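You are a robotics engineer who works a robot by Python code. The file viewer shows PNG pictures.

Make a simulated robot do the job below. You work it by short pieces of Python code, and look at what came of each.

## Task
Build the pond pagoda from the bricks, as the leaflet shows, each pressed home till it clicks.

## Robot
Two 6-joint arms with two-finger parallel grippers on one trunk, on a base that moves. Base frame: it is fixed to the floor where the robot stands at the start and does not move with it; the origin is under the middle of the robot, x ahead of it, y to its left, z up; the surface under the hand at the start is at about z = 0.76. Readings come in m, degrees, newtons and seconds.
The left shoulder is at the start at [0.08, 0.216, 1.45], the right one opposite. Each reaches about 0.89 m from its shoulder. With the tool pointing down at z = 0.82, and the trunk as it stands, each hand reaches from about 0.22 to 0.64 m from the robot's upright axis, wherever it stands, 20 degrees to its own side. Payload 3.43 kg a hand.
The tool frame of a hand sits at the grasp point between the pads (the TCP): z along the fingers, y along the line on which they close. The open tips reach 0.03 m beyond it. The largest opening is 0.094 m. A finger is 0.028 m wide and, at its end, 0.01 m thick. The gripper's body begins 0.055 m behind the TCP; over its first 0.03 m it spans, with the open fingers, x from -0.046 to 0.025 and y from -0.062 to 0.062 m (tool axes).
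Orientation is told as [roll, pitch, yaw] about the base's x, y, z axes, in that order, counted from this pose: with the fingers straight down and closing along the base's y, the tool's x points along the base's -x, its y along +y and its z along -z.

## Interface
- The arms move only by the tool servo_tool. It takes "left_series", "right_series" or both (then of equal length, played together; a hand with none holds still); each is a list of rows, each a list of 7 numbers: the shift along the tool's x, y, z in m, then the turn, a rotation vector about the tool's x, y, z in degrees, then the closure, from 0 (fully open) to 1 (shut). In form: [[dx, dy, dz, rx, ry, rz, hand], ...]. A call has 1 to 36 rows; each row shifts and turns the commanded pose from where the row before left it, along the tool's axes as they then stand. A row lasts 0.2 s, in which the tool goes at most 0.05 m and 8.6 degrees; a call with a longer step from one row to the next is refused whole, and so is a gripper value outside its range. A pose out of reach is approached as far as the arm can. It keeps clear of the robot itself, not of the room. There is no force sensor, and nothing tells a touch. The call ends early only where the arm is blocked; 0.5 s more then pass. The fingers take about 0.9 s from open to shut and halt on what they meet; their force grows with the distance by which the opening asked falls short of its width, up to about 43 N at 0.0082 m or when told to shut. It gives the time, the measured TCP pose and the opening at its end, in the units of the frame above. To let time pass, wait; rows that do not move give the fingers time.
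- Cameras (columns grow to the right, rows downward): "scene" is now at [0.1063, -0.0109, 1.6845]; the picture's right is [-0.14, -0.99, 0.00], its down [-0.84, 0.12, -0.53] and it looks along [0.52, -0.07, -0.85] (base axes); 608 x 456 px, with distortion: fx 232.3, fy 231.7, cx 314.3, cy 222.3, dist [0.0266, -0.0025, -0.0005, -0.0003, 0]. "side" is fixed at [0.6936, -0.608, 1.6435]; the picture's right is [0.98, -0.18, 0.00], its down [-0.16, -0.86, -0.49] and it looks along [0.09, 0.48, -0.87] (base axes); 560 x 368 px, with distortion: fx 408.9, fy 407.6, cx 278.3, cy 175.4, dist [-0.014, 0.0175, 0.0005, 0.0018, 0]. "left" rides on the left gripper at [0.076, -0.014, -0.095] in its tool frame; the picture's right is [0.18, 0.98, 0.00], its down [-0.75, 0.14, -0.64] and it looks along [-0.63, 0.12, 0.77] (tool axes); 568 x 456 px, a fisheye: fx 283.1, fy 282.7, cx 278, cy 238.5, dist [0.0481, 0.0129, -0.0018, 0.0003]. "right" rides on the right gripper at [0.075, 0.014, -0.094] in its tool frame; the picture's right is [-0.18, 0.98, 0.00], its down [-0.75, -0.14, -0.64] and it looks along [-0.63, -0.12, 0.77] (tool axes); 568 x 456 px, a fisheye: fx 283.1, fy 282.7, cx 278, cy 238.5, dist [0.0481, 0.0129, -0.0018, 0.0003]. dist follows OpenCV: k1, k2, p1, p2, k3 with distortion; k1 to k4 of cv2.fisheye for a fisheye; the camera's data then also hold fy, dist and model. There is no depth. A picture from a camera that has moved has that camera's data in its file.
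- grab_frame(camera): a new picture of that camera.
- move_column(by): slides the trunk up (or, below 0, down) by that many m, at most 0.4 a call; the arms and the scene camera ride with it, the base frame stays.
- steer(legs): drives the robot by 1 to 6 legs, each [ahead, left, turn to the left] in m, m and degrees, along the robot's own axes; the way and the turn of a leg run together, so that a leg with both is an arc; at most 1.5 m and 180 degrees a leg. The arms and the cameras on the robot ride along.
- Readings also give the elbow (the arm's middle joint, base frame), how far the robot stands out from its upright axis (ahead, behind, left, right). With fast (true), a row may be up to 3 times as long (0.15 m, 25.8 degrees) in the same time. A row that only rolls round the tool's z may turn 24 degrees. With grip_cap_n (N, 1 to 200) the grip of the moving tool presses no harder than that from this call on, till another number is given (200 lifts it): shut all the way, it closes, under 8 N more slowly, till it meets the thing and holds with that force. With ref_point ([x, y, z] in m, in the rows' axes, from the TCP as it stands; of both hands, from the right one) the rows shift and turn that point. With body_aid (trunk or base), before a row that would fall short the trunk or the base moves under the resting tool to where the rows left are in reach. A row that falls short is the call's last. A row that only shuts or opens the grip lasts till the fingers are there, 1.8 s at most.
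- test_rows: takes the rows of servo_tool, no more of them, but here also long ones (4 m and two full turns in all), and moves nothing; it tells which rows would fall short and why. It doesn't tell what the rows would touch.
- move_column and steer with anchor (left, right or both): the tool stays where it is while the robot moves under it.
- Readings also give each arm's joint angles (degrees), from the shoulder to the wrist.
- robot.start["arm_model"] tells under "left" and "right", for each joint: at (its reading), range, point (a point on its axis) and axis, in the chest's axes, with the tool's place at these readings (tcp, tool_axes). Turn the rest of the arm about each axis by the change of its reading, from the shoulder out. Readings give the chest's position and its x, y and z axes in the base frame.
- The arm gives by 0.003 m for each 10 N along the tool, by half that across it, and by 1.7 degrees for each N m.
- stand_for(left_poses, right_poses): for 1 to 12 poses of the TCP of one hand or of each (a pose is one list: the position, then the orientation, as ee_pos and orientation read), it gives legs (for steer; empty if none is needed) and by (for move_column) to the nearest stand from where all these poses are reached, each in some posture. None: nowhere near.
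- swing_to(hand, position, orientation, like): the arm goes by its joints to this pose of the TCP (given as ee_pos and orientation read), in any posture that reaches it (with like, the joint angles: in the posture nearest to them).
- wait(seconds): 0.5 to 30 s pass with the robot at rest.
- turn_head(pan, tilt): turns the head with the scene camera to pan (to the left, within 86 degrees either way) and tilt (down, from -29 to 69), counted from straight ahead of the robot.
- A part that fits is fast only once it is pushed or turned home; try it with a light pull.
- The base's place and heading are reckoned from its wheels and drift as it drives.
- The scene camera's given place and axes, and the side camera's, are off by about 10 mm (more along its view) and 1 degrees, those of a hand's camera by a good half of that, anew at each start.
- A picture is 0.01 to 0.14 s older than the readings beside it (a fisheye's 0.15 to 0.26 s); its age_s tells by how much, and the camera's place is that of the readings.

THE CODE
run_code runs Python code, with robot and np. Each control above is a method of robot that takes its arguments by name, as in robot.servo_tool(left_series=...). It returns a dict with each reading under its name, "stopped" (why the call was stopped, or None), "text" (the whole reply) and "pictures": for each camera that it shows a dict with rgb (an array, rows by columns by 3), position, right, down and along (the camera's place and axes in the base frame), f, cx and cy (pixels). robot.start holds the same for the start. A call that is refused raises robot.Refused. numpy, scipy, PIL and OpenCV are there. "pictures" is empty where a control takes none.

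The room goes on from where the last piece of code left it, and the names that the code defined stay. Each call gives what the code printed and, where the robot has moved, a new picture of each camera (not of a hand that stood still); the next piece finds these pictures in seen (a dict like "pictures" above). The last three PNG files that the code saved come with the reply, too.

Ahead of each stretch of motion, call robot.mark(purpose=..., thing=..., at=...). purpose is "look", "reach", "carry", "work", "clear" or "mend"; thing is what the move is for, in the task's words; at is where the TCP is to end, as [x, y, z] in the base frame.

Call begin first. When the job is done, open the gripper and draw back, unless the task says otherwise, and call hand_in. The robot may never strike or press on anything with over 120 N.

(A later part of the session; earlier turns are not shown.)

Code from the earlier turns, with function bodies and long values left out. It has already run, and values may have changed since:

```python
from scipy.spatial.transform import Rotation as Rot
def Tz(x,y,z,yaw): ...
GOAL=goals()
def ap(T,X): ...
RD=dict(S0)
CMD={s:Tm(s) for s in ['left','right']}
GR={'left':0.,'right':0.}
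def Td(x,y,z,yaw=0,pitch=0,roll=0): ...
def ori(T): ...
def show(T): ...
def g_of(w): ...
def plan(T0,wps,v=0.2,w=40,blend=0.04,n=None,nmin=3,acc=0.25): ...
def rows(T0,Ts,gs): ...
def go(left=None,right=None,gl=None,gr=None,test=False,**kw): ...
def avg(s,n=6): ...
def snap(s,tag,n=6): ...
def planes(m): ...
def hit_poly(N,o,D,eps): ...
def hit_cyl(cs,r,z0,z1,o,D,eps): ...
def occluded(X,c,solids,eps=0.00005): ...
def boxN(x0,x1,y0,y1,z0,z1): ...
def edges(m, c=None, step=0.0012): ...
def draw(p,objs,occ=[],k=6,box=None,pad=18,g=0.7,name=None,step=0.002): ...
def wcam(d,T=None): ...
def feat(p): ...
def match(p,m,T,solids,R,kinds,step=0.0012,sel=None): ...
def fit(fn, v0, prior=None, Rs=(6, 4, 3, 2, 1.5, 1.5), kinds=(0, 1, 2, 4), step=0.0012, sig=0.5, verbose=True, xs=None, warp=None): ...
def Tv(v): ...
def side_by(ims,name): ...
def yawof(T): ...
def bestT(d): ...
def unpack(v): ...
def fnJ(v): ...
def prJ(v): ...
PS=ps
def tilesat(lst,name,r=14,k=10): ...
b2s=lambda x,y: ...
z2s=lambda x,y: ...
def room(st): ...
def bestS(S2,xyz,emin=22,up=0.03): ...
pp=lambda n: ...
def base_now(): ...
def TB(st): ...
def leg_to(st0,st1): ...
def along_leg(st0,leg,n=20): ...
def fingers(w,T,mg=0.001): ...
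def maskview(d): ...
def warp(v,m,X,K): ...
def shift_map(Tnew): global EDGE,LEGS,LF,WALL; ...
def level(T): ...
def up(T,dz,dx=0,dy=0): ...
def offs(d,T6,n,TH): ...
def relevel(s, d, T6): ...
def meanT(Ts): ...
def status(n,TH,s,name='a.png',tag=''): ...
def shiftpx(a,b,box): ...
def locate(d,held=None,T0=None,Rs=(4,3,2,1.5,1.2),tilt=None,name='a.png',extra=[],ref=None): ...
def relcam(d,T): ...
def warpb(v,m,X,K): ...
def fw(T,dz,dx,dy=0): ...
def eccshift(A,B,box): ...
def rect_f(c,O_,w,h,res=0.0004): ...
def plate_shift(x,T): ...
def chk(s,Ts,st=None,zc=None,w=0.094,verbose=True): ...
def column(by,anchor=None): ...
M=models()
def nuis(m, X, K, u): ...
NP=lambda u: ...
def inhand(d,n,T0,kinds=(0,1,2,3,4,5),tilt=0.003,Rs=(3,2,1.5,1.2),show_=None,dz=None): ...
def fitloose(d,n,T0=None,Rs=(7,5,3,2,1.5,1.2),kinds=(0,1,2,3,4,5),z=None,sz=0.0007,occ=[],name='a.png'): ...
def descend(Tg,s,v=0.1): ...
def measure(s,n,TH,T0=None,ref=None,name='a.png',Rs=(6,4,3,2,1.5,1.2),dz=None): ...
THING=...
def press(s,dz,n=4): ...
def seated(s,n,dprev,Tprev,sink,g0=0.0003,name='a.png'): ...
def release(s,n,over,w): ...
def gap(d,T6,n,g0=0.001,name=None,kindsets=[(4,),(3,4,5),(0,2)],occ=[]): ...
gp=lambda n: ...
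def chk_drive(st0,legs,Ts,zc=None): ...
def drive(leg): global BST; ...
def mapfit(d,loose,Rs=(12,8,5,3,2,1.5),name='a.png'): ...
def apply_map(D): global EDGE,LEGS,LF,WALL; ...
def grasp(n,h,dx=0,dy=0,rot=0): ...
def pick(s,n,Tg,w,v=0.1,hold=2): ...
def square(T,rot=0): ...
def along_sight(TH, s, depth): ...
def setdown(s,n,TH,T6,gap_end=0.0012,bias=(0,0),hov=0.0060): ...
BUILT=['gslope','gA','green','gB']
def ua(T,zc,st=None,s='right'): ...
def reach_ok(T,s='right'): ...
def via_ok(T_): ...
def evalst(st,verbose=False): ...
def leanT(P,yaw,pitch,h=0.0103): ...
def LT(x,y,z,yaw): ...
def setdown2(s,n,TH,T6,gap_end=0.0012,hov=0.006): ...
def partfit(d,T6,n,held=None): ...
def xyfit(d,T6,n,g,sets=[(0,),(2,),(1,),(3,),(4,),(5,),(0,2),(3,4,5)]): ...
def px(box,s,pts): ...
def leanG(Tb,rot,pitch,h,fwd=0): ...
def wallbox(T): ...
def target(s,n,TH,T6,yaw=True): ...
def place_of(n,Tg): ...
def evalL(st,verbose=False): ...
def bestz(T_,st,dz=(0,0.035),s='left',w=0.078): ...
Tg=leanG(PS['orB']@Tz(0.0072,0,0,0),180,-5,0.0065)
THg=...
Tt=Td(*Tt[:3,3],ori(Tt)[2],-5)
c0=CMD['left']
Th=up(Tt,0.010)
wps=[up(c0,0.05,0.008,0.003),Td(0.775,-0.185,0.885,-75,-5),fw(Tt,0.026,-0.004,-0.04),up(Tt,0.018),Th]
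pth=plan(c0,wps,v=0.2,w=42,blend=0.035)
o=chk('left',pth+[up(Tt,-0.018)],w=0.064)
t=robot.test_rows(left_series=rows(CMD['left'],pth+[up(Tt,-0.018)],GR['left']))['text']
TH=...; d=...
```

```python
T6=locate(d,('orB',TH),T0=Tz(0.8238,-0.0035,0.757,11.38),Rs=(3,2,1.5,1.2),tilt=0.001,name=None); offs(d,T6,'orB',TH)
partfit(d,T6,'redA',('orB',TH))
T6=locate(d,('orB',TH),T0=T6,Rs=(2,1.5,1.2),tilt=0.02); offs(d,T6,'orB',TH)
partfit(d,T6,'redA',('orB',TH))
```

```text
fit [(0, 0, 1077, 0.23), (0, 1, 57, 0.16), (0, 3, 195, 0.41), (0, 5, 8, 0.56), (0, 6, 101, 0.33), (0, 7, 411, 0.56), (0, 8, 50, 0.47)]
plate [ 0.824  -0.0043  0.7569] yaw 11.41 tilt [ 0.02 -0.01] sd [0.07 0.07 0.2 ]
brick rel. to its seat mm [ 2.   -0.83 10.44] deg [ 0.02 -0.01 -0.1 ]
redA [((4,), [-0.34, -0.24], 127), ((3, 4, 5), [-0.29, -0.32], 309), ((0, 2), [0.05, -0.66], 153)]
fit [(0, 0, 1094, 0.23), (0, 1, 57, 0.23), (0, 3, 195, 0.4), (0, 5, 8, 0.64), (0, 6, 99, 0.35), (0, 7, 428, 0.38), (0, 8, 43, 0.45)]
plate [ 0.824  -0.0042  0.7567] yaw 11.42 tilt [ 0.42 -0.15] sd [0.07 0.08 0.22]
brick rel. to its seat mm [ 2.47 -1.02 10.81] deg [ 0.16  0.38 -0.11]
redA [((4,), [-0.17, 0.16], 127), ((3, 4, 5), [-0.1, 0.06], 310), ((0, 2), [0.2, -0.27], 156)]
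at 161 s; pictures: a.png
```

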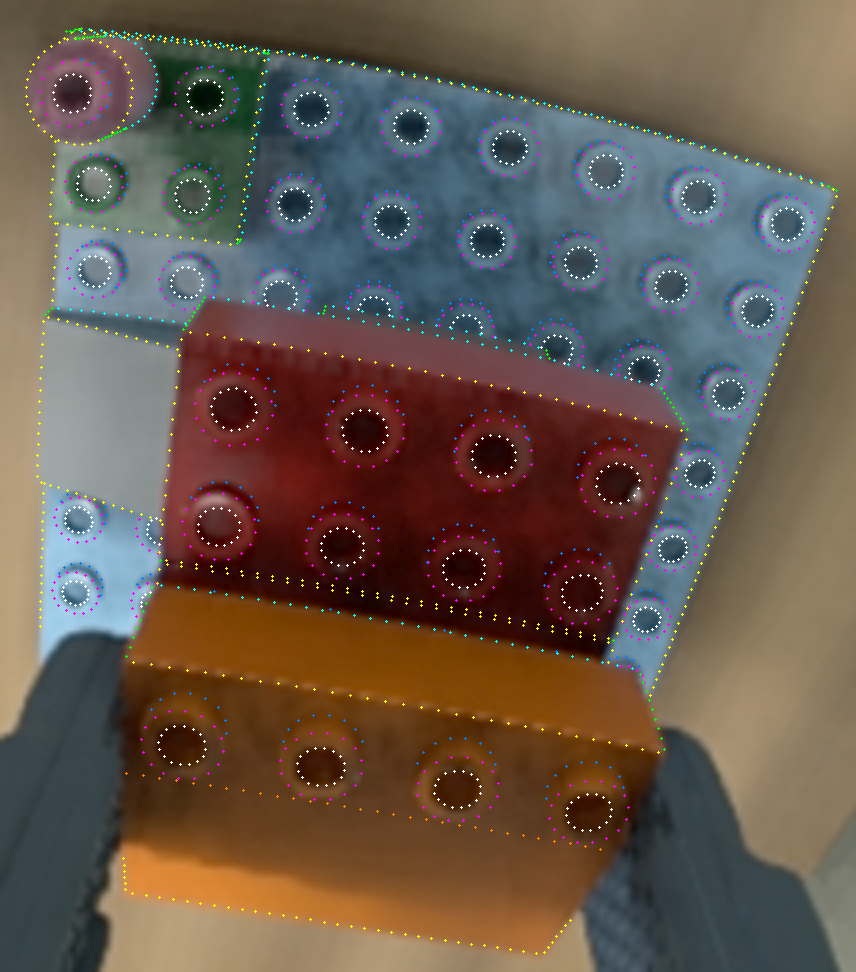

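```python
GOAL['redA']=Tz(0.00015,0.0165,0.0512,0); GOAL['redB']=Tz(0.0001,-0.0155,0.0512,180); GOAL['orB']=Tz(0.0001,-0.0235,0.0704,90); GOAL['orA']=Tz(0.00015,0.0245,0.0704,-90)
def retop(d,T6,names,held=None,kinds=(3,4,5)):
    pc=wcam(d); oc=fingers(d['w'],d['cmd'],0.0005)+([(M[held[0]],d['cmd']@held[1])] if held else [])+[(M[b],T6@GOAL[b]) for b in BUILT if b not in names]
    v,s_=fit(lambda v:[(pc,[(M[n],T6@Tz(v[0],v[1],0,0)@GOAL[n]) for n in names],oc)],[0,0],Rs=(2,1.5,1.2),kinds=kinds,verbose=False)
    print('top shift mm',(v*1000).round(2),[len(r) for r in fit.r]); return T6@Tz(v[0],v[1],0,0)
def loc2(d,T0,held,names,name='a.png'):
    T_=locate(d,held,T0=Tz(*T0[:3,3],yawof(T0)),Rs=(4,3,2,1.5),tilt=0.001,name=None)
    T_=locate(d,held,T0=T_,Rs=(2,1.5,1.2),tilt=0.01,name=name); return retop(d,T_,names,held)
THu=along_sight(meanT([TH,THg]),'left',0.0399); print(THu[:3,3]*1000)
T6=loc2(d,T6,('orB',THu),['redA'],name=None); offs(d,T6,'orB',THu)
d0,T60=d,T6
Tt=target('left','orB',THu,T6); print(Tt[:3,3],ori(Tt))
Th=up(Tt,0.0058)
robot.mark(purpose='carry',thing=THING['orB'],at=Tt[:3,3].round(4).tolist())
go(left=[up(Tt,0.0085),up(Tt,0.0066),Th,Th,Th,Th,Th])
d=snap('left','place orB',n=8); TH=inhand(d,'orB',THu); T6=loc2(d,T60,('orB',THu),['redA']); offs(d,T6,'orB',THu); offs(d,T6,'orB',TH)
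```

```text
[-6.2168  0.3193 39.9   ]
fit [(0, 0, 1091, 0.24), (0, 1, 57, 0.14), (0, 3, 198, 0.41), (0, 5, 8, 0.5), (0, 6, 101, 0.32), (0, 7, 438, 0.59), (0, 8, 53, 0.52)]
plate [ 0.8239 -0.0044  0.7569] yaw 11.40 tilt [ 0.03 -0.03] sd [0.07 0.07 0.2 ]
fit [(0, 0, 1092, 0.23), (0, 1, 57, 0.19), (0, 3, 194, 0.4), (0, 5, 8, 0.54), (0, 6, 99, 0.36), (0, 7, 420, 0.41), (0, 8, 50, 0.5)]
plate [ 0.8239 -0.0043  0.7567] yaw 11.42 tilt [ 0.37 -0.22] sd [0.07 0.08 0.22]
top shift mm [-0.16  0.06] [312]
brick rel. to its seat mm [ 2.14 -1.12 10.6 ] deg [ 0.22  0.33 -0.09]
[ 0.8261 -0.0183  0.8662] [  0.      -5.     -78.4396]
t 162.4 stopped None chest [0.1528, 0.0238, 1.4568] base [0.1519, 0.0233, -47.8]
  left ([0.8256, -0.0192, 0.872], [-0.2, -4.9, -78.5]) w 0.0623 err mm [-0.5 -0.9  0. ] [ 0.06  0.22 -0.08] [34.1, 19.3, 0.0, 68.3, 4.4, -85.8, -65.1]
  right ([0.2825, -0.6291, 0.9071], [-0.1, -11.8, 6.0]) w 0.0777 err mm [ 2.7 -1.   2.1] [-0.12  0.19  0.13] [19.1, 22.6, 0.0, 68.8, 11.2, -87.7, -72.8]
in hand orB [-6.1   0.39 39.69] rot [  0.02  -5.03 179.86] sd [0.55 0.15 0.71] nuis [ 0.01  0.03  0.03 -0.32] n 362 med 0.29
fit [(0, 0, 1091, 0.25), (0, 1, 57, 0.14), (0, 3, 194, 0.36), (0, 5, 8, 0.66), (0, 6, 102, 0.36), (0, 7, 438, 0.58), (0, 8, 48, 0.48)]
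plate [ 0.8235 -0.0037  0.7572] yaw 11.49 tilt [ 0.04 -0.02] sd [0.06 0.07 0.19]
fit [(0, 0, 1079, 0.22), (0, 1, 57, 0.22), (0, 3, 189, 0.32), (0, 5, 8, 0.53), (0, 6, 101, 0.37), (0, 7, 426, 0.38), (0, 8, 46, 0.35)]
plate [ 0.8235 -0.0036  0.757 ] yaw 11.51 tilt [ 0.37 -0.16] sd [0.07 0.07 0.2 ]
top shift mm [-0.16  0.03] [312]
brick rel. to its seat mm [-0.69 -0.23  5.56] deg [ 0.16  0.34 -0.1 ]
brick rel. to its seat mm [-0.55 -0.3   5.76] deg [ 0.17  0.34 -0.09]
at 162 s; pictures: scene, left, side, a.png
```

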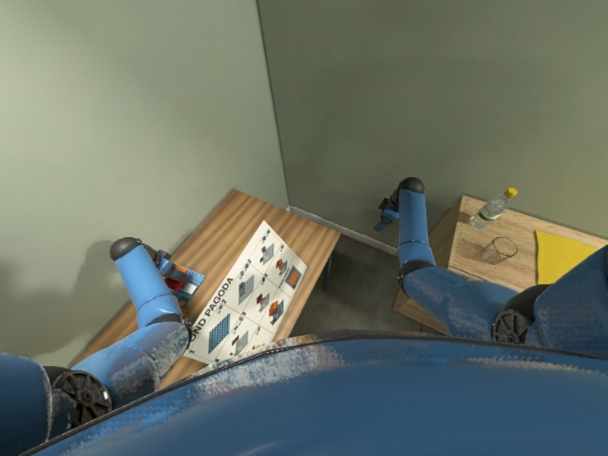

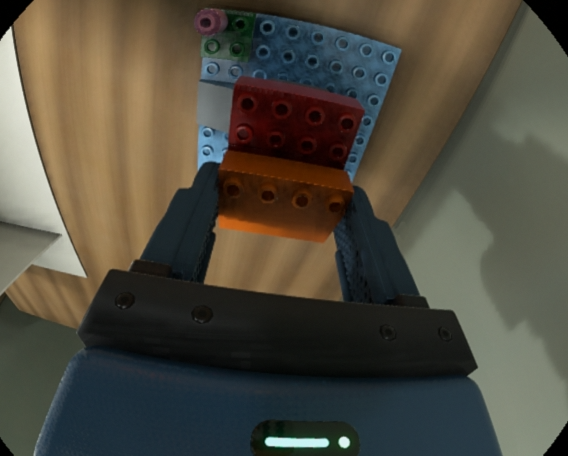

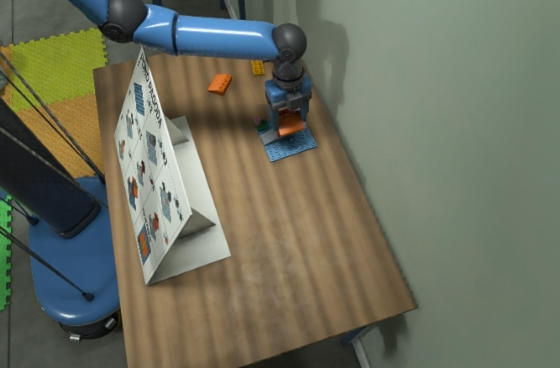

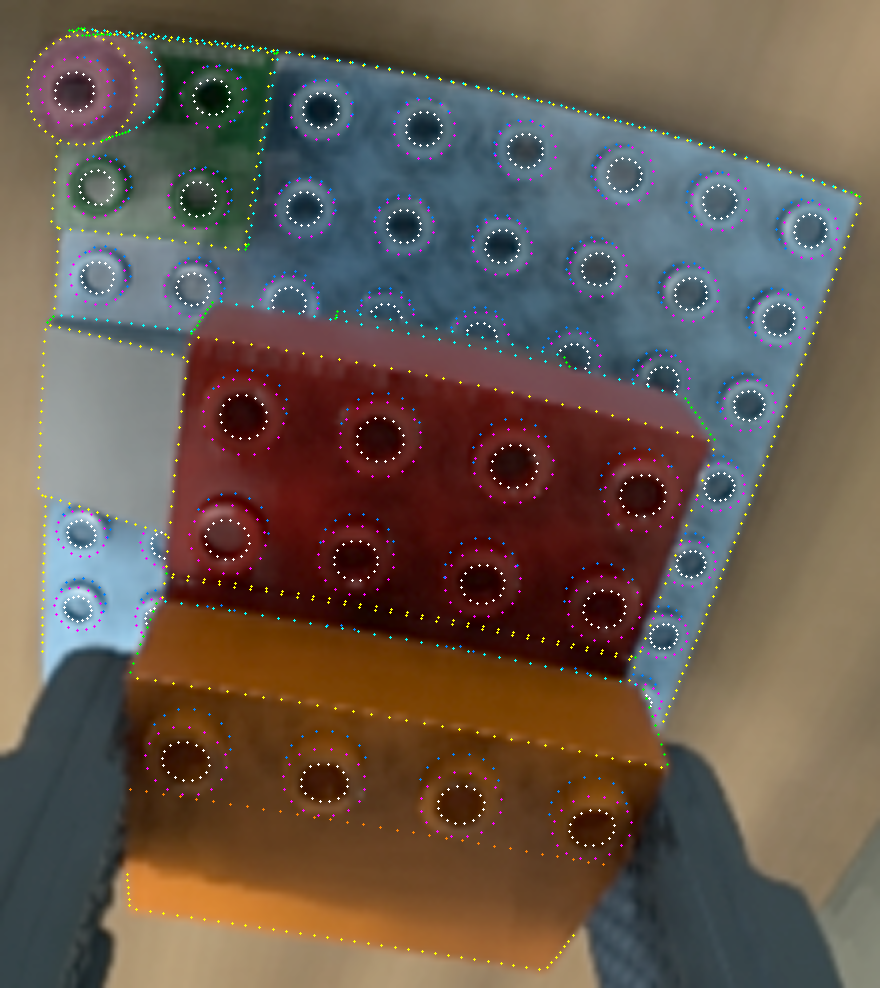

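```python
d1,T61=d,T6
THu=meanT([THu,TH])
Tt=target('left','orB',THu,T6,yaw=False)
robot.mark(purpose='work',thing=THING['orB'],at=Tt[:3,3].round(4).tolist())
go(left=[up(Tt,z) for z in (0.0055,0.0051,0.0046,0.004,0.0033,0.0024,0.0016,0.0016,0.0016)])
d=snap('left','place orB',n=8); TH=inhand(d,'orB',THu); T6=loc2(d,up(T61,-0.002),('orB',THu),['redA']); offs(d,T6,'orB',THu); offs(d,T6,'orB',TH)
```

```text
t 164.3 stopped None chest [0.1522, 0.0239, 1.4568] base [0.1519, 0.0233, -47.8]
  left ([0.8244, -0.0172, 0.8711], [-0.2, -4.9, -78.4]) w 0.0623 err mm [-1.3  0.5  3.2] [0.06 0.22 0.02] [34.2, 19.3, 0.0, 67.9, 4.4, -85.4, -65.2]
  right ([0.2821, -0.629, 0.9071], [-0.1, -11.8, 6.0]) w 0.0777 err mm [ 2.3 -0.9  2.1] [-0.12  0.19  0.13] [19.1, 22.6, 0.0, 68.8, 11.2, -87.7, -72.8]
in hand orB [-6.08  0.36 39.66] rot [  0.02  -5.04 179.88] sd [0.56 0.16 0.72] nuis [ 0.    0.04  0.03 -0.23] n 361 med 0.29
fit [(0, 0, 1075, 0.24), (0, 1, 57, 0.17), (0, 3, 197, 0.34), (0, 5, 8, 0.36), (0, 6, 102, 0.32), (0, 7, 437, 0.62), (0, 8, 30, 0.98)]
plate [ 0.8234 -0.0035  0.7553] yaw 11.58 tilt [ 0.04 -0.01] sd [0.06 0.07 0.19]
fit [(0, 0, 1084, 0.22), (0, 1, 57, 0.17), (0, 3, 195, 0.33), (0, 5, 8, 0.32), (0, 6, 100, 0.35), (0, 7, 422, 0.39), (0, 8, 25, 0.8)]
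plate [ 0.8233 -0.0034  0.7551] yaw 11.60 tilt [ 0.41 -0.13] sd [0.07 0.07 0.2 ]
top shift mm [-0.18  0.02] [311]
brick rel. to its seat mm [-0.17 -0.07  3.45] deg [ 0.14  0.37 -0.19]
brick rel. to its seat mm [-0.08 -0.07  3.58] deg [ 0.14  0.37 -0.16]
at 164 s; pictures: scene, side, a.png
```

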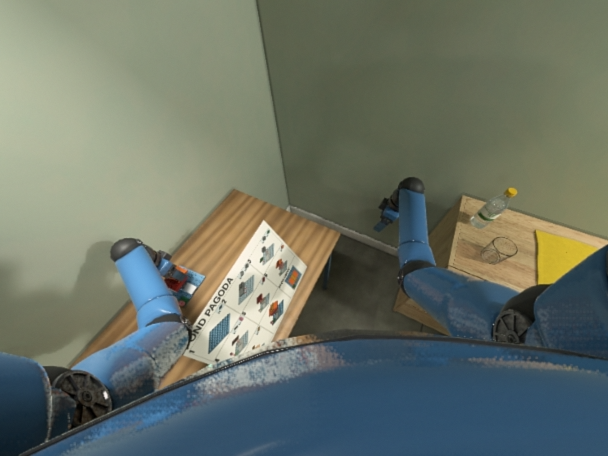

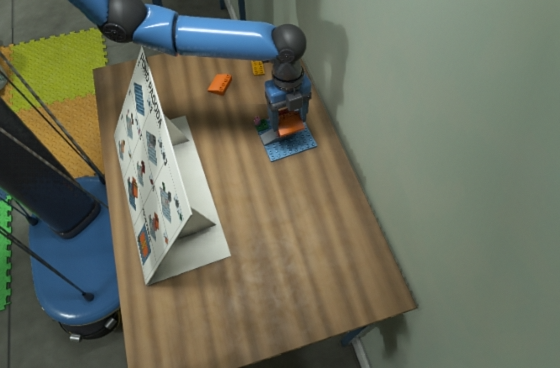

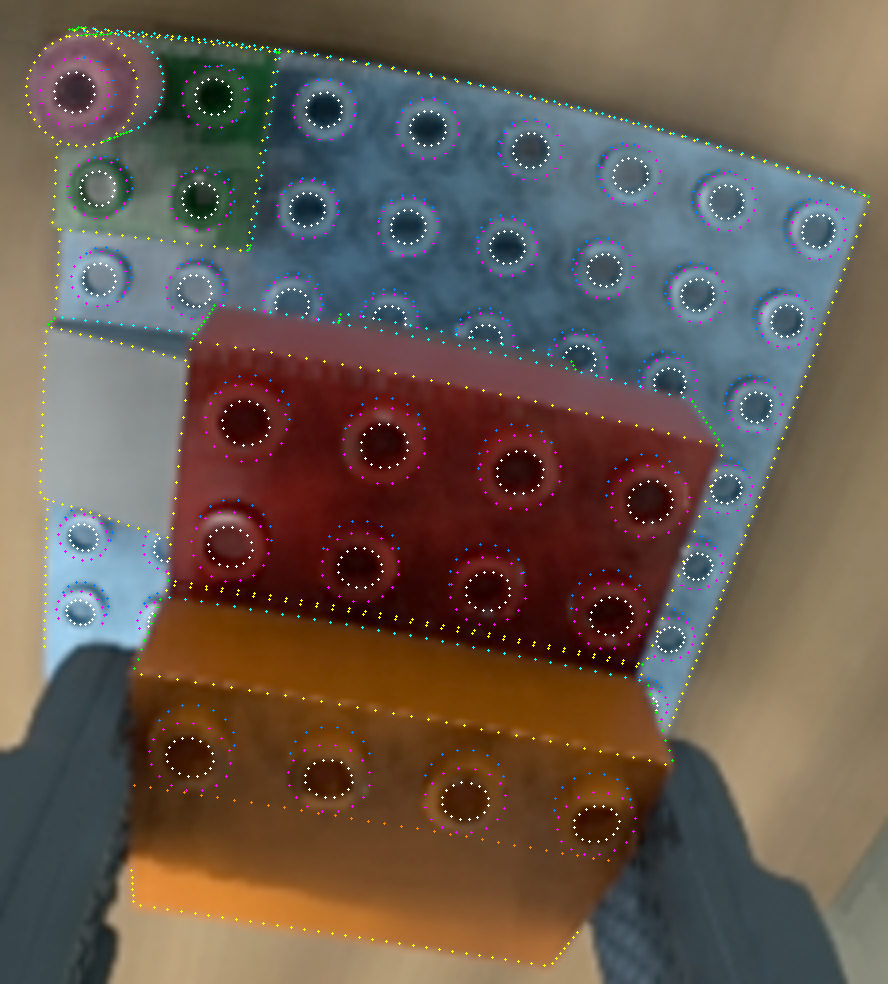

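```python
dp,Tp=d,T6
c0=CMD['left'].copy()
seq=[fw(c0,-0.018*f,0,-0.0004*f) for f in (0.18,0.42,0.66,0.86,1,1,1)]
go(left=seq)
d=snap('left','pressed orB',n=8); TH=inhand(d,'orB',THu,show_='b.png'); T0=d['cmd']@np.linalg.inv(dp['cmd'])@up(Tp,0.003)
T6=loc2(d,T0,('orB',TH),['redA']); offs(d,T6,'orB',THu); offs(d,T6,'orB',TH)
```

```text
t 165.8 stopped None chest [0.147, 0.0254, 1.4566] base [0.1519, 0.0233, -47.8]
  left ([0.8263, -0.0174, 0.8655], [0.0, -4.6, -78.4]) w 0.0623 err mm [ 0.5  0.7 15.6] [0.39 0.08 0.04] [34.0, 20.3, 0.0, 65.3, 4.1, -83.8, -65.1]
  right ([0.2767, -0.6272, 0.9073], [-0.2, -12.0, 5.9]) w 0.0777 err mm [-3.1  0.9  2.3] [-0.19 -0.02  0.01] [19.1, 22.6, 0.0, 68.7, 11.2, -87.6, -72.8]
in hand orB [-6.37  0.35 39.99] rot [  0.02  -5.01 179.96] sd [0.56 0.15 0.72] nuis [ 0.01  0.06  0.03 -0.01] n 362 med 0.33
fit [(0, 0, 1058, 0.34), (0, 1, 57, 0.24), (0, 3, 197, 0.45), (0, 5, 8, 0.09), (0, 6, 102, 0.39), (0, 7, 450, 0.68), (0, 8, 41, 0.27)]
plate [ 0.8231 -0.0038  0.741 ] yaw 11.55 tilt [0.06 0.01] sd [0.06 0.07 0.18]
fit [(0, 0, 1071, 0.27), (0, 1, 57, 0.2), (0, 3, 191, 0.41), (0, 5, 8, 0.22), (0, 6, 96, 0.4), (0, 7, 440, 0.37), (0, 8, 40, 0.35)]
plate [ 0.823  -0.0036  0.7406] yaw 11.57 tilt [0.64 0.1 ] sd [0.07 0.07 0.21]
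top shift mm [-0.15  0.02] [310]
brick rel. to its seat mm [-0.18 -0.13  0.1 ] deg [-0.1   0.6  -0.16]
brick rel. to its seat mm [-0.41 -0.12 -0.07] deg [-0.09  0.63 -0.06]
at 166 s; pictures: scene, right, left, side, b.png, a.png
```

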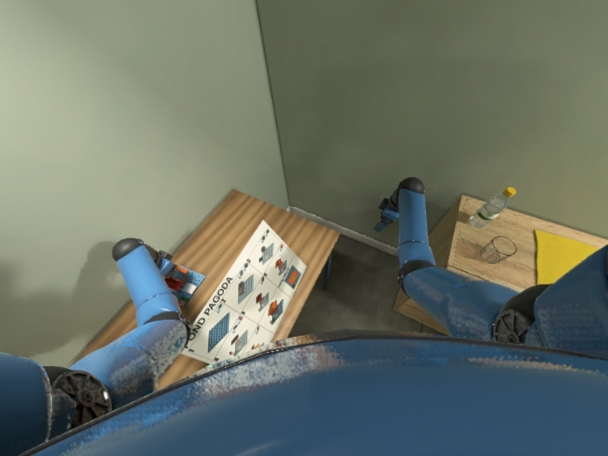

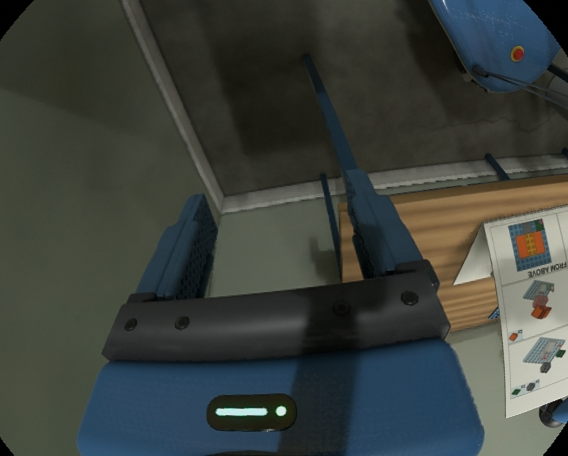

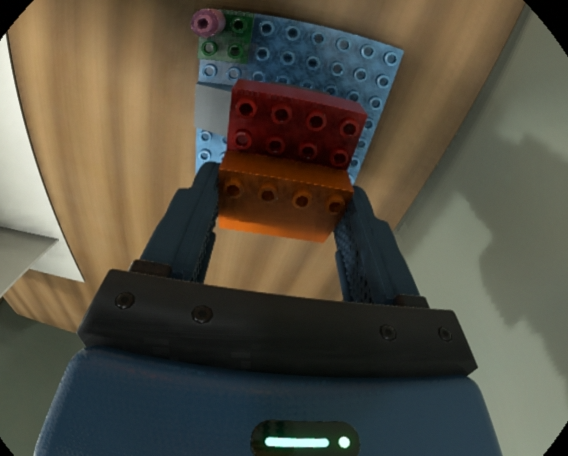

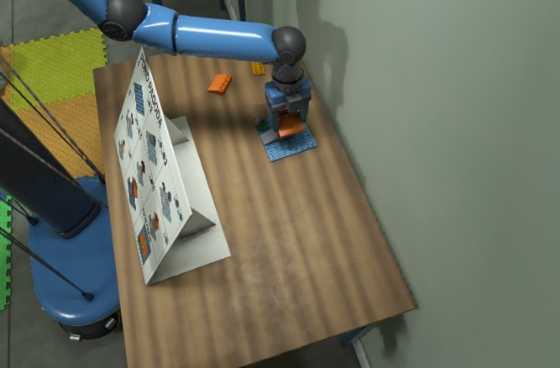

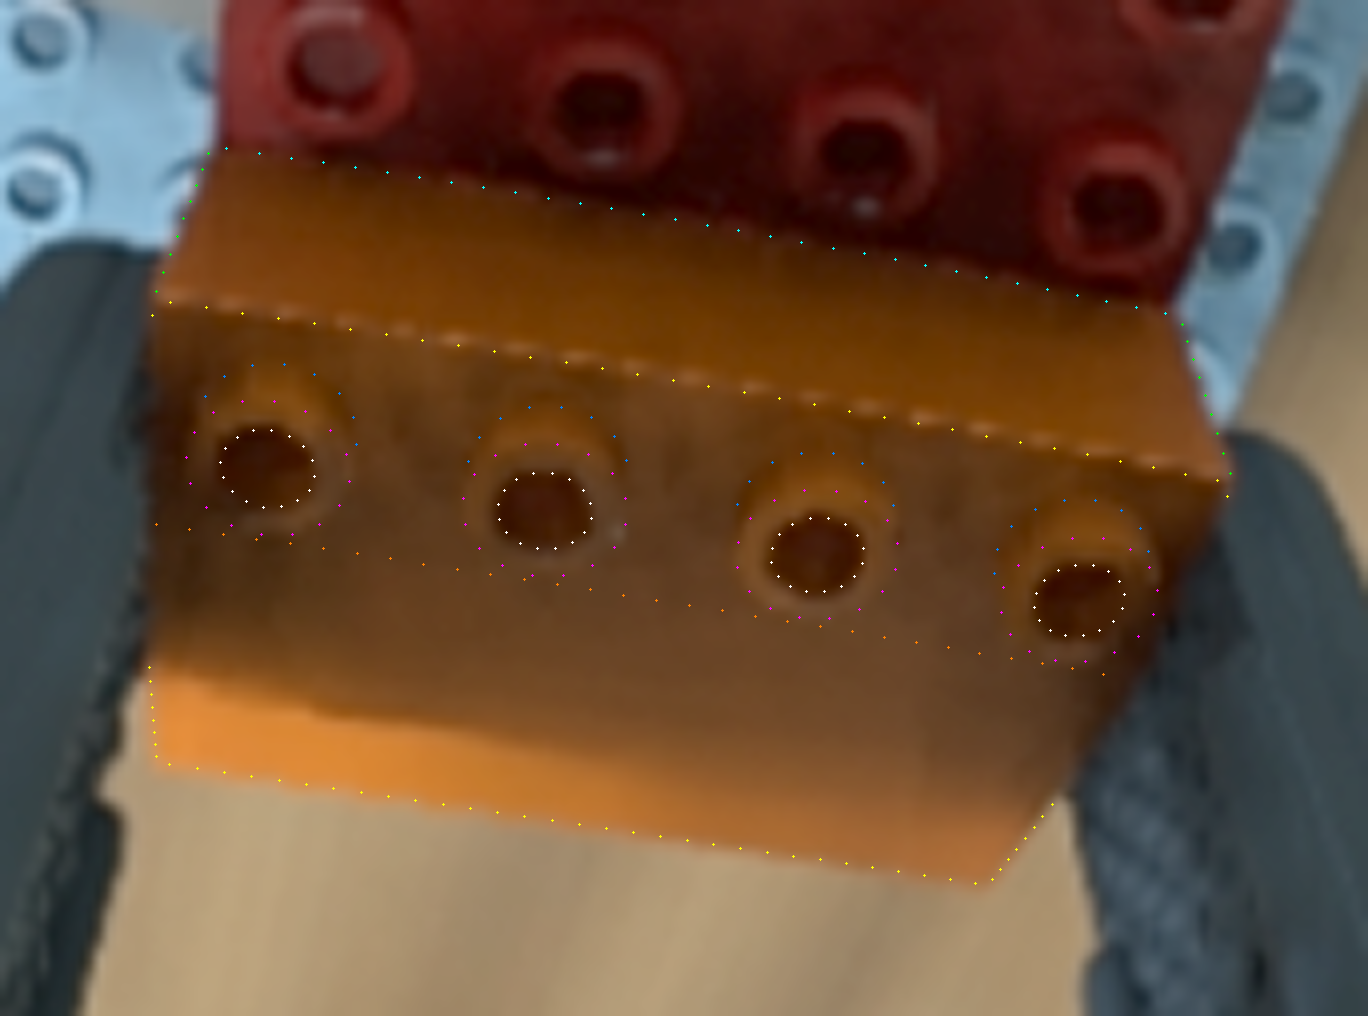

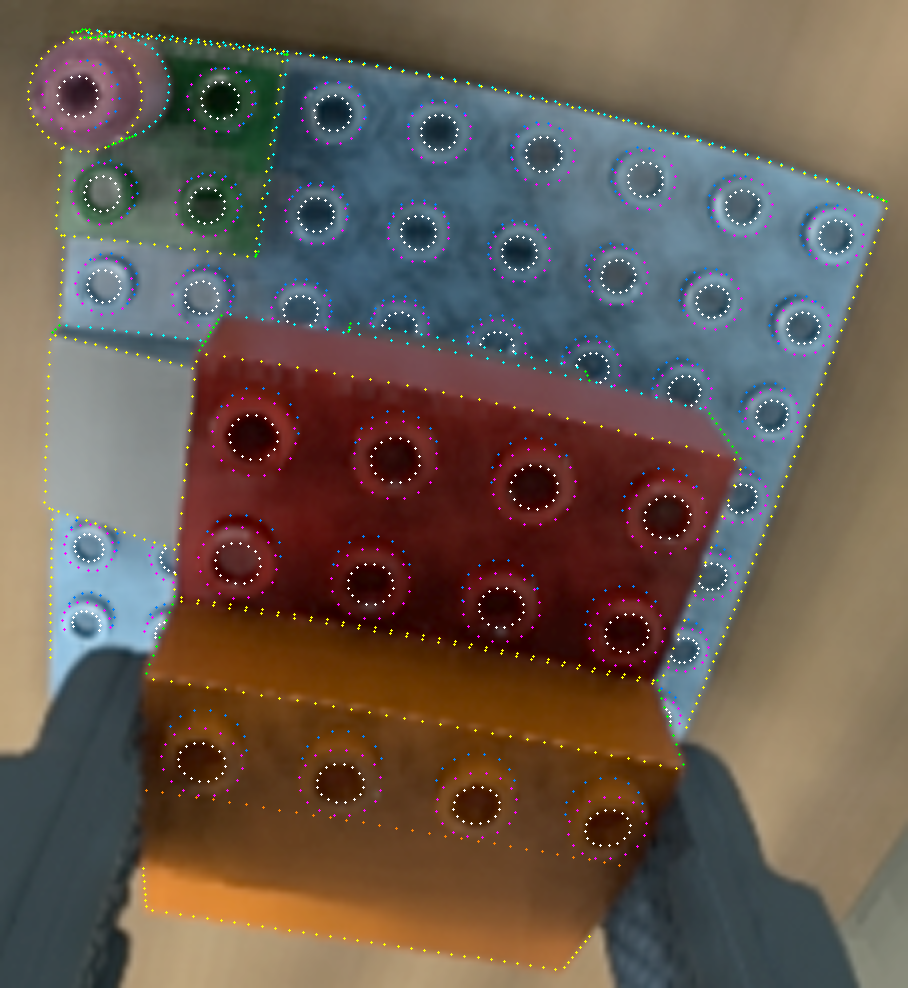

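```python
BUILT.append('orB')
PS['plate']=Tz(0.8234,-0.0036,0.7570,11.55)
over=0.7570-0.7407; c0=CMD['left'].copy(); cu=fw(c0,over,0,0.0004); g0=GR['left']
by=1.504-RD['chest position'][2]; cu2=up(cu,by)
PS['orA'][2,3]=0.7568; print(show(PS['orA']))
Tg=grasp('orA',0.0392,dx=0.0075); Th=up(Tg,0.03)
pth=plan(cu2,[Td(0.745,0.125,0.895,-50,-2),up(Th,0.02,0.006,-0.003),Th],v=0.2,w=42,blend=0.04); n=len(pth)
o=chk('left',pth+[Tg],zc=1.504,w=0.08)
for P,a in zip(pth,o): print(P[:3,3].round(3),ori(P).round(0),(a[:3]*1000).round(0),a[3:].round(0),ua(P,1.504,s='left')[0],(ap(np.linalg.inv(PS['plate'])@P,[0,0,0.0328])[0]*1000).round())
if o[:,:3].min()>0.02:
    robot.mark(purpose='clear',thing=THING['orB'],at=cu2[:3,3].round(4).tolist())
    go(left=[fw(c0,over*0.35,0,0.0001),fw(c0,over*0.7,0,0.0003),fw(c0,over*0.93,0,0.0004),cu,cu],gl=[g0]*4+[g_of(0.078)])
    column(by)
    dA=snap('left','above orB'); T6=loc2(dA,PS['plate'],None,['redA']); partfit(dA,T6,'orB'); gap(dA,T6,'orB',0.0)
    print(robot.test_rows(left_series=rows(CMD['left'],pth+[Tg],GR['left']))['text'])
```

```text
([0.677, 0.1997, 0.7568], [-180.0, 0.0, 149.0])
left clear mm arm 24 hand 132 wall 67 | elbow 68.0..84.6 wristpitch max 87 yaw 35..63
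[ 0.823 -0.013  0.913] [ -0.  -5. -77.] [ 71. 193.  67.] [68. 85. 35.] 18.6 [ -2. -12. 123.]
[0.815 0.002 0.911] [ -0.  -5. -75.] [ 65. 187.  73.] [71. 85. 36.] 16.6 [ -7.   4. 121.]
[0.801 0.026 0.908] [ -0.  -4. -70.] [ 58. 177.  84.] [75. 86. 39.] 13.4 [-16.  32. 118.]
[0.783 0.058 0.904] [ -0.  -3. -63.] [ 52. 165.  99.] [79. 87. 42.] 9.8 [-27.  66. 114.]
[0.765 0.089 0.9  ] [ -0.  -3. -57.] [ 47. 154. 114.] [82. 87. 46.] 6.5 [-38. 101. 110.]
[0.747 0.12  0.893] [ -0.  -2. -51.] [ 43. 141. 131.] [84. 87. 50.] 3.7 [-50. 135. 103.]
[0.727 0.147 0.879] [ -0.  -1. -44.] [ 39. 133. 150.] [85. 85. 54.] 1.4 [-64. 166.  89.]
[0.707 0.171 0.861] [ -0.  -1. -37.] [ 36. 132. 170.] [83. 83. 58.] -0.4 [-79. 194.  72.]
[0.692 0.189 0.845] [ -0.  -0. -32.] [ 35. 135. 185.] [82. 80. 62.] -1.4 [-90. 215.  56.]
[0.685 0.195 0.831] [  0.   0. -31.] [ 32. 136. 191.] [79. 78. 63.] -1.4 [-96. 222.  42.]
[0.683 0.196 0.826] [  0.   0. -31.] [ 31. 135. 193.] [78. 76. 63.] -1.3 [-97. 223.  36.]
t 167.3 stopped None chest [0.1522, 0.0235, 1.4552] base [0.1519, 0.0233, -47.8]
  left ([0.8253, -0.0183, 0.8653], [0.1, -5.2, -78.4]) w 0.0783 err mm [-0.4 -0.6 -0.9] [-0.18 -0.14  0.05] [34.3, 19.1, 0.0, 67.5, 4.6, -84.5, -65.3]
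  right ([0.2815, -0.6281, 0.9052], [-0.2, -11.8, 5.8]) w 0.0777 err mm [ 1.7 -0.   0.2] [-0.21  0.18 -0.09] [19.1, 22.6, 0.0, 68.9, 11.2, -87.8, -72.8]
t 168.5 stopped None chest [0.1531, 0.0238, 1.5013] base [0.1519, 0.0233, -47.8]
  left ([0.8254, -0.0175, 0.9131], [0.1, -5.2, -78.4]) w 0.0783 err mm [-0.3  0.2 -0.5] [-0.18 -0.14  0.05] [34.3, 19.1, 0.0, 68.0, 4.6, -84.8, -65.3]
  right ([0.2815, -0.6286, 0.9524], [-0.1, -11.6, 5.9]) w 0.0777 err mm [ 1.7 -0.5 -0. ] [-0.14  0.39  0.03] [19.1, 22.5, 0.0, 69.3, 11.2, -88.1, -72.7]
[[0.6719, -0.7406, -0.0006], [0.7406, 0.6719, 0.0], [0.0004, -0.0005, 1.0]]
fit [(0, 0, 1189, 0.33), (0, 1, 59, 0.18), (0, 3, 199, 0.39), (0, 5, 8, 0.5), (0, 6, 102, 0.41), (0, 7, 455, 0.58), (0, 8, 41, 0.18), (0, 9, 318, 0.39)]
plate [ 0.8232 -0.0034  0.7575] yaw 11.51 tilt [ 0.07 -0.01] sd [0.07 0.08 0.21]
fit [(0, 0, 1182, 0.24), (0, 1, 58, 0.22), (0, 3, 194, 0.38), (0, 5, 8, 0.47), (0, 6, 101, 0.34), (0, 7, 448, 0.31), (0, 8, 41, 0.39), (0, 9, 316, 0.41)]
plate [ 0.8232 -0.0031  0.7573] yaw 11.59 tilt [ 0.62 -0.05] sd [0.08 0.09 0.22]
top shift mm [-0.07 -0.03] [318]
orB [((4,), [0.13, -0.18], 64), ((3, 4, 5), [0.29, -0.05], 159), ((0, 2), [-0.1, -0.3], 205)]
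orB gap mm ['(4,) -0.22 (0.32, n 64)', '(3, 4, 5) -0.53 (0.31, n 158)', '(0, 2) -0.38 (0.60, n 216)']
every row is in reach
at 169 s; pictures: scene, right, left, side, a.png
```

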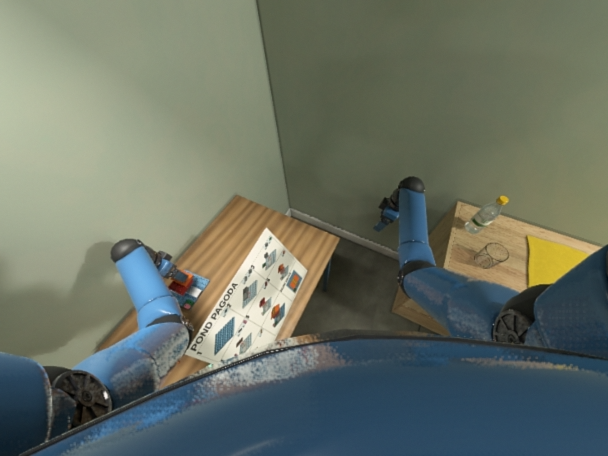

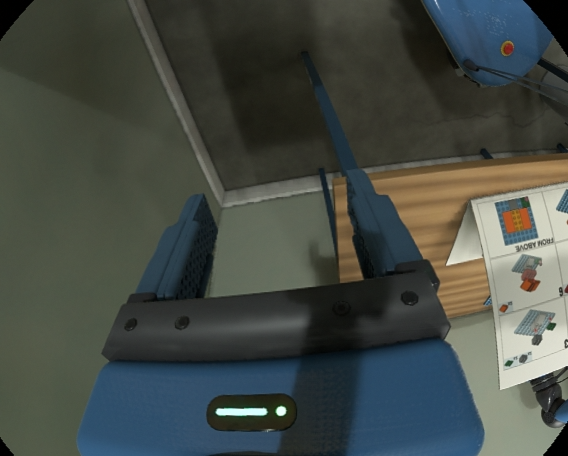

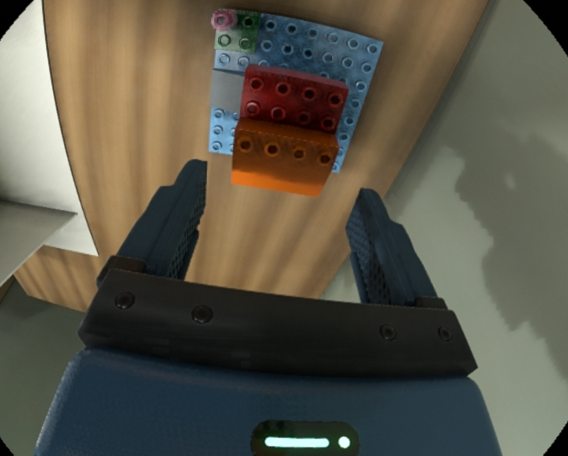

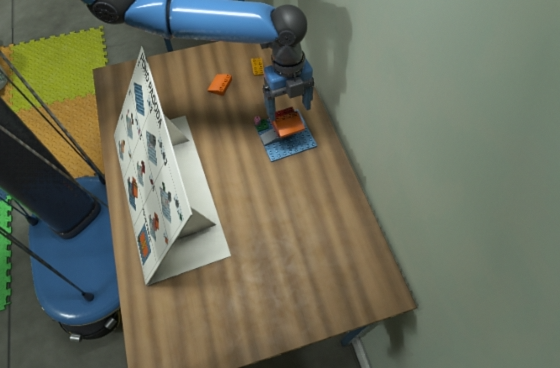

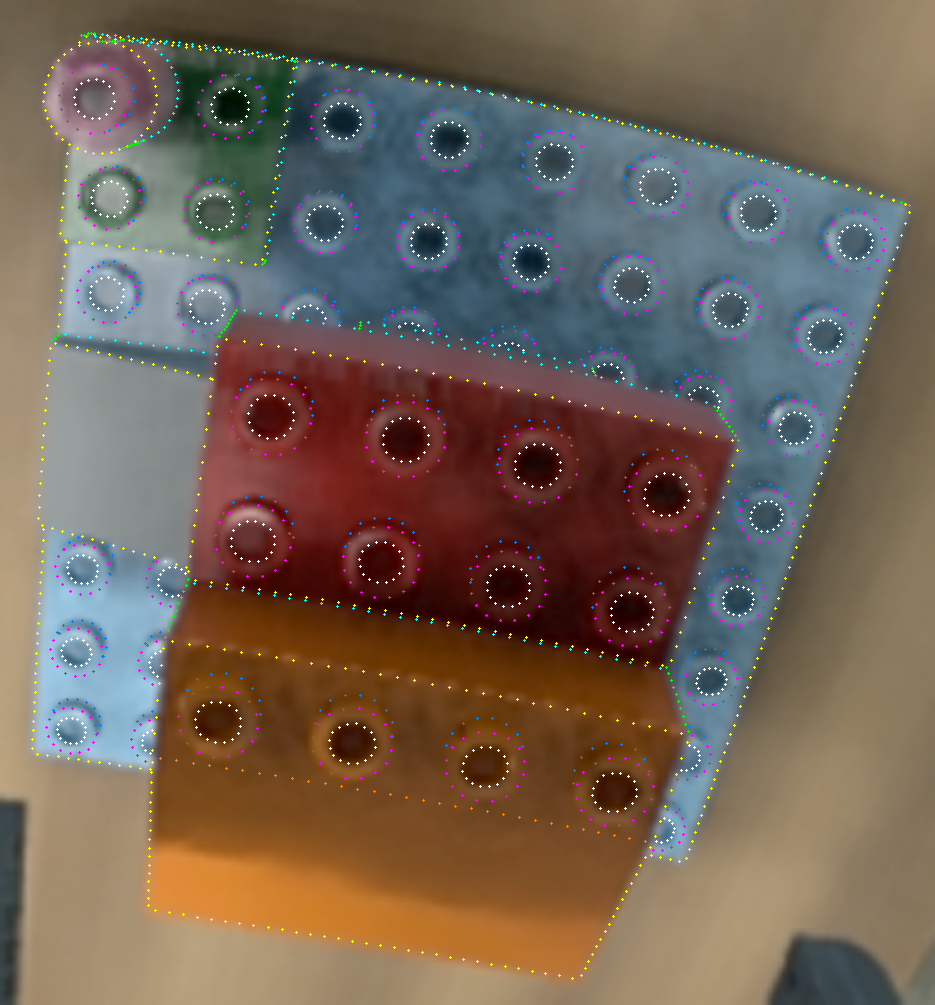

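```python
pth=plan(CMD['left'],[Td(0.745,0.125,0.895,-50,-2),up(Th,0.02,0.006,-0.003),Th],v=0.2,w=42,blend=0.04)
o=chk('left',pth+[Tg],w=0.08)
robot.mark(purpose='reach',thing=THING['orA'],at=Tg[:3,3].round(4).tolist())
go(left=pth+[Th]*2)
d=snap('left','hover orA'); Tb2=fitloose(d,'orA',name=None,sz=0.01,Rs=(10,7,5,3,2,1.5,1.2)); Tb=fitloose(d,'orA',name='a.png',z=0.7568,Rs=(10,7,5,3,2,1.5,1.2))
```

```text
left clear mm arm 23 hand 132 wall 67 | elbow 68.7..85.2 wristpitch max 88 yaw 35..63
t 171.2 stopped None chest [0.1527, 0.0243, 1.5013] base [0.1519, 0.0233, -47.8]
  left ([0.6844, 0.1963, 0.8257], [-0.2, 0.4, -31.4]) w 0.0783 err mm [ 1.   0.5 -0.3] [ 0.04  0.45 -0.4 ] [63.0, -1.1, 0.0, 78.0, -0.1, -77.3, -46.5]
  right ([0.2812, -0.6285, 0.9525], [-0.1, -11.8, 5.9]) w 0.0777 err mm [ 1.4 -0.4  0.1] [-0.12  0.19  0.03] [19.1, 22.5, 0.0, 69.2, 11.2, -88.1, -72.7]
orA [0.6732 0.1998 0.7591] yaw -30.84 sd [0.42 0.19 0.92] nuis [-0.01  0.02 -0.06  0.53] n 344 med 0.41
orA [0.6744 0.1992 0.7569] yaw -30.21 sd [0.26 0.15 0.56] nuis [-0.04  0.07 -0.01  0.76] n 381 med 0.33
at 171 s; pictures: scene, left, side, a.png
```

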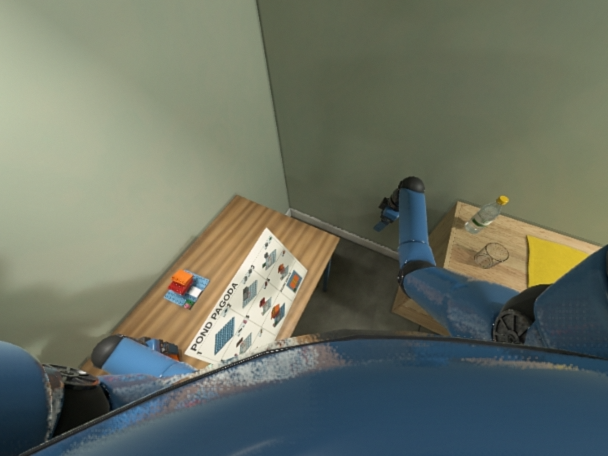

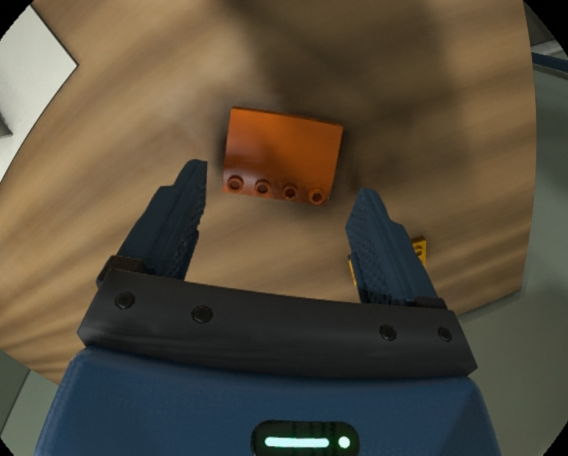

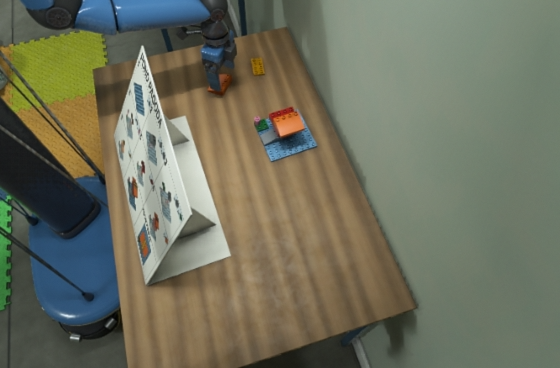

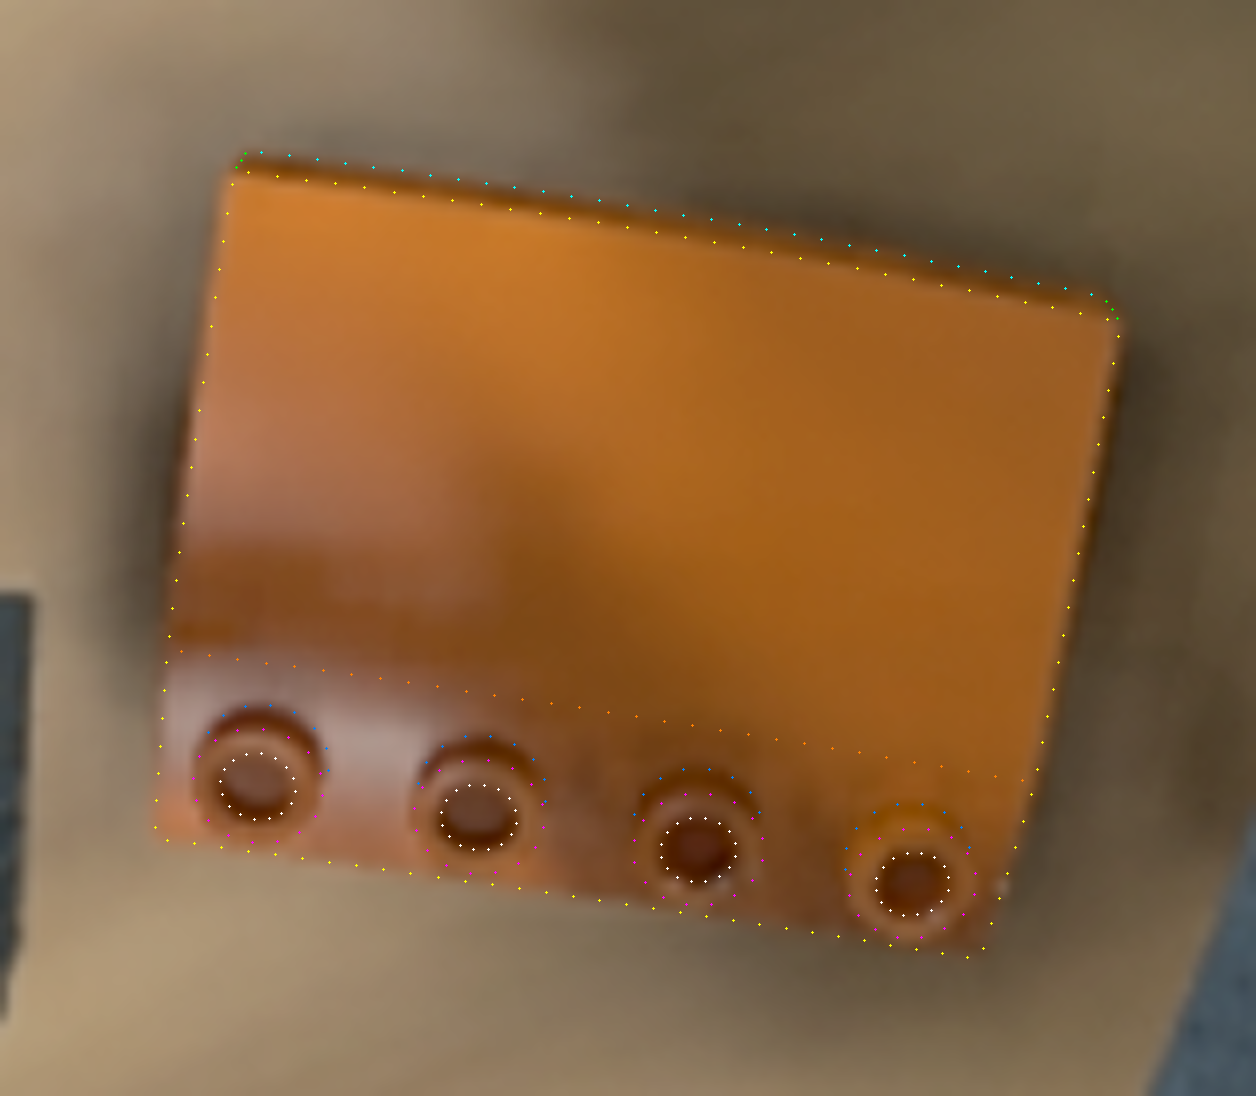

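```python
PS['orA']=Tz(0.6744,0.1992,0.7569,-30.3)
Tg0=grasp('orA',0.0392,dx=0.0072); Tg=Td(*Tg0[:3,3],ori(Tg0)[2],-0.4)
pl_=descend(Tg,'left'); o=chk('left',pl_,w=0.08)
go(left=pl_+[Tg]*3,gl=[GR['left']]*(len(pl_)+2)+[g_of(0.0635-0.014)])
d=snap('left','gripped orA',n=8); THn=np.linalg.inv(Tg0)@PS['orA']; THg=inhand(d,'orA',THn,show_='b.png'); print(THn[:3,3]*1000)
dg=d
```

```text
left clear mm arm 23 hand 133 wall 195 | elbow 71.1..77.2 wristpitch max 76 yaw 63..63
t 172.9 stopped None chest [0.1528, 0.0243, 1.5013] base [0.1519, 0.0233, -47.8]
  left ([0.6808, 0.196, 0.7957], [0.1, -0.2, -30.4]) w 0.0621 err mm [ 0.2  0.4 -0.4] [ 0.19  0.12 -0.1 ] [63.2, 0.1, 0.0, 70.8, 0.2, -70.7, -45.8]
  right ([0.2812, -0.6285, 0.9525], [-0.1, -11.8, 5.9]) w 0.0777 err mm [ 1.4 -0.4  0.1] [-0.12  0.19  0.03] [19.1, 22.5, 0.0, 69.2, 11.2, -88.1, -72.7]
in hand orA [ 8.22  0.13 38.82] rot [0.01 0.02 0.36] sd [0.4  0.16 0.68] nuis [-0.14  0.02 -0.07  0.39] n 347 med 0.31
[ 7.2  0.  39.2]
at 173 s; pictures: scene, left, side, b.png
```

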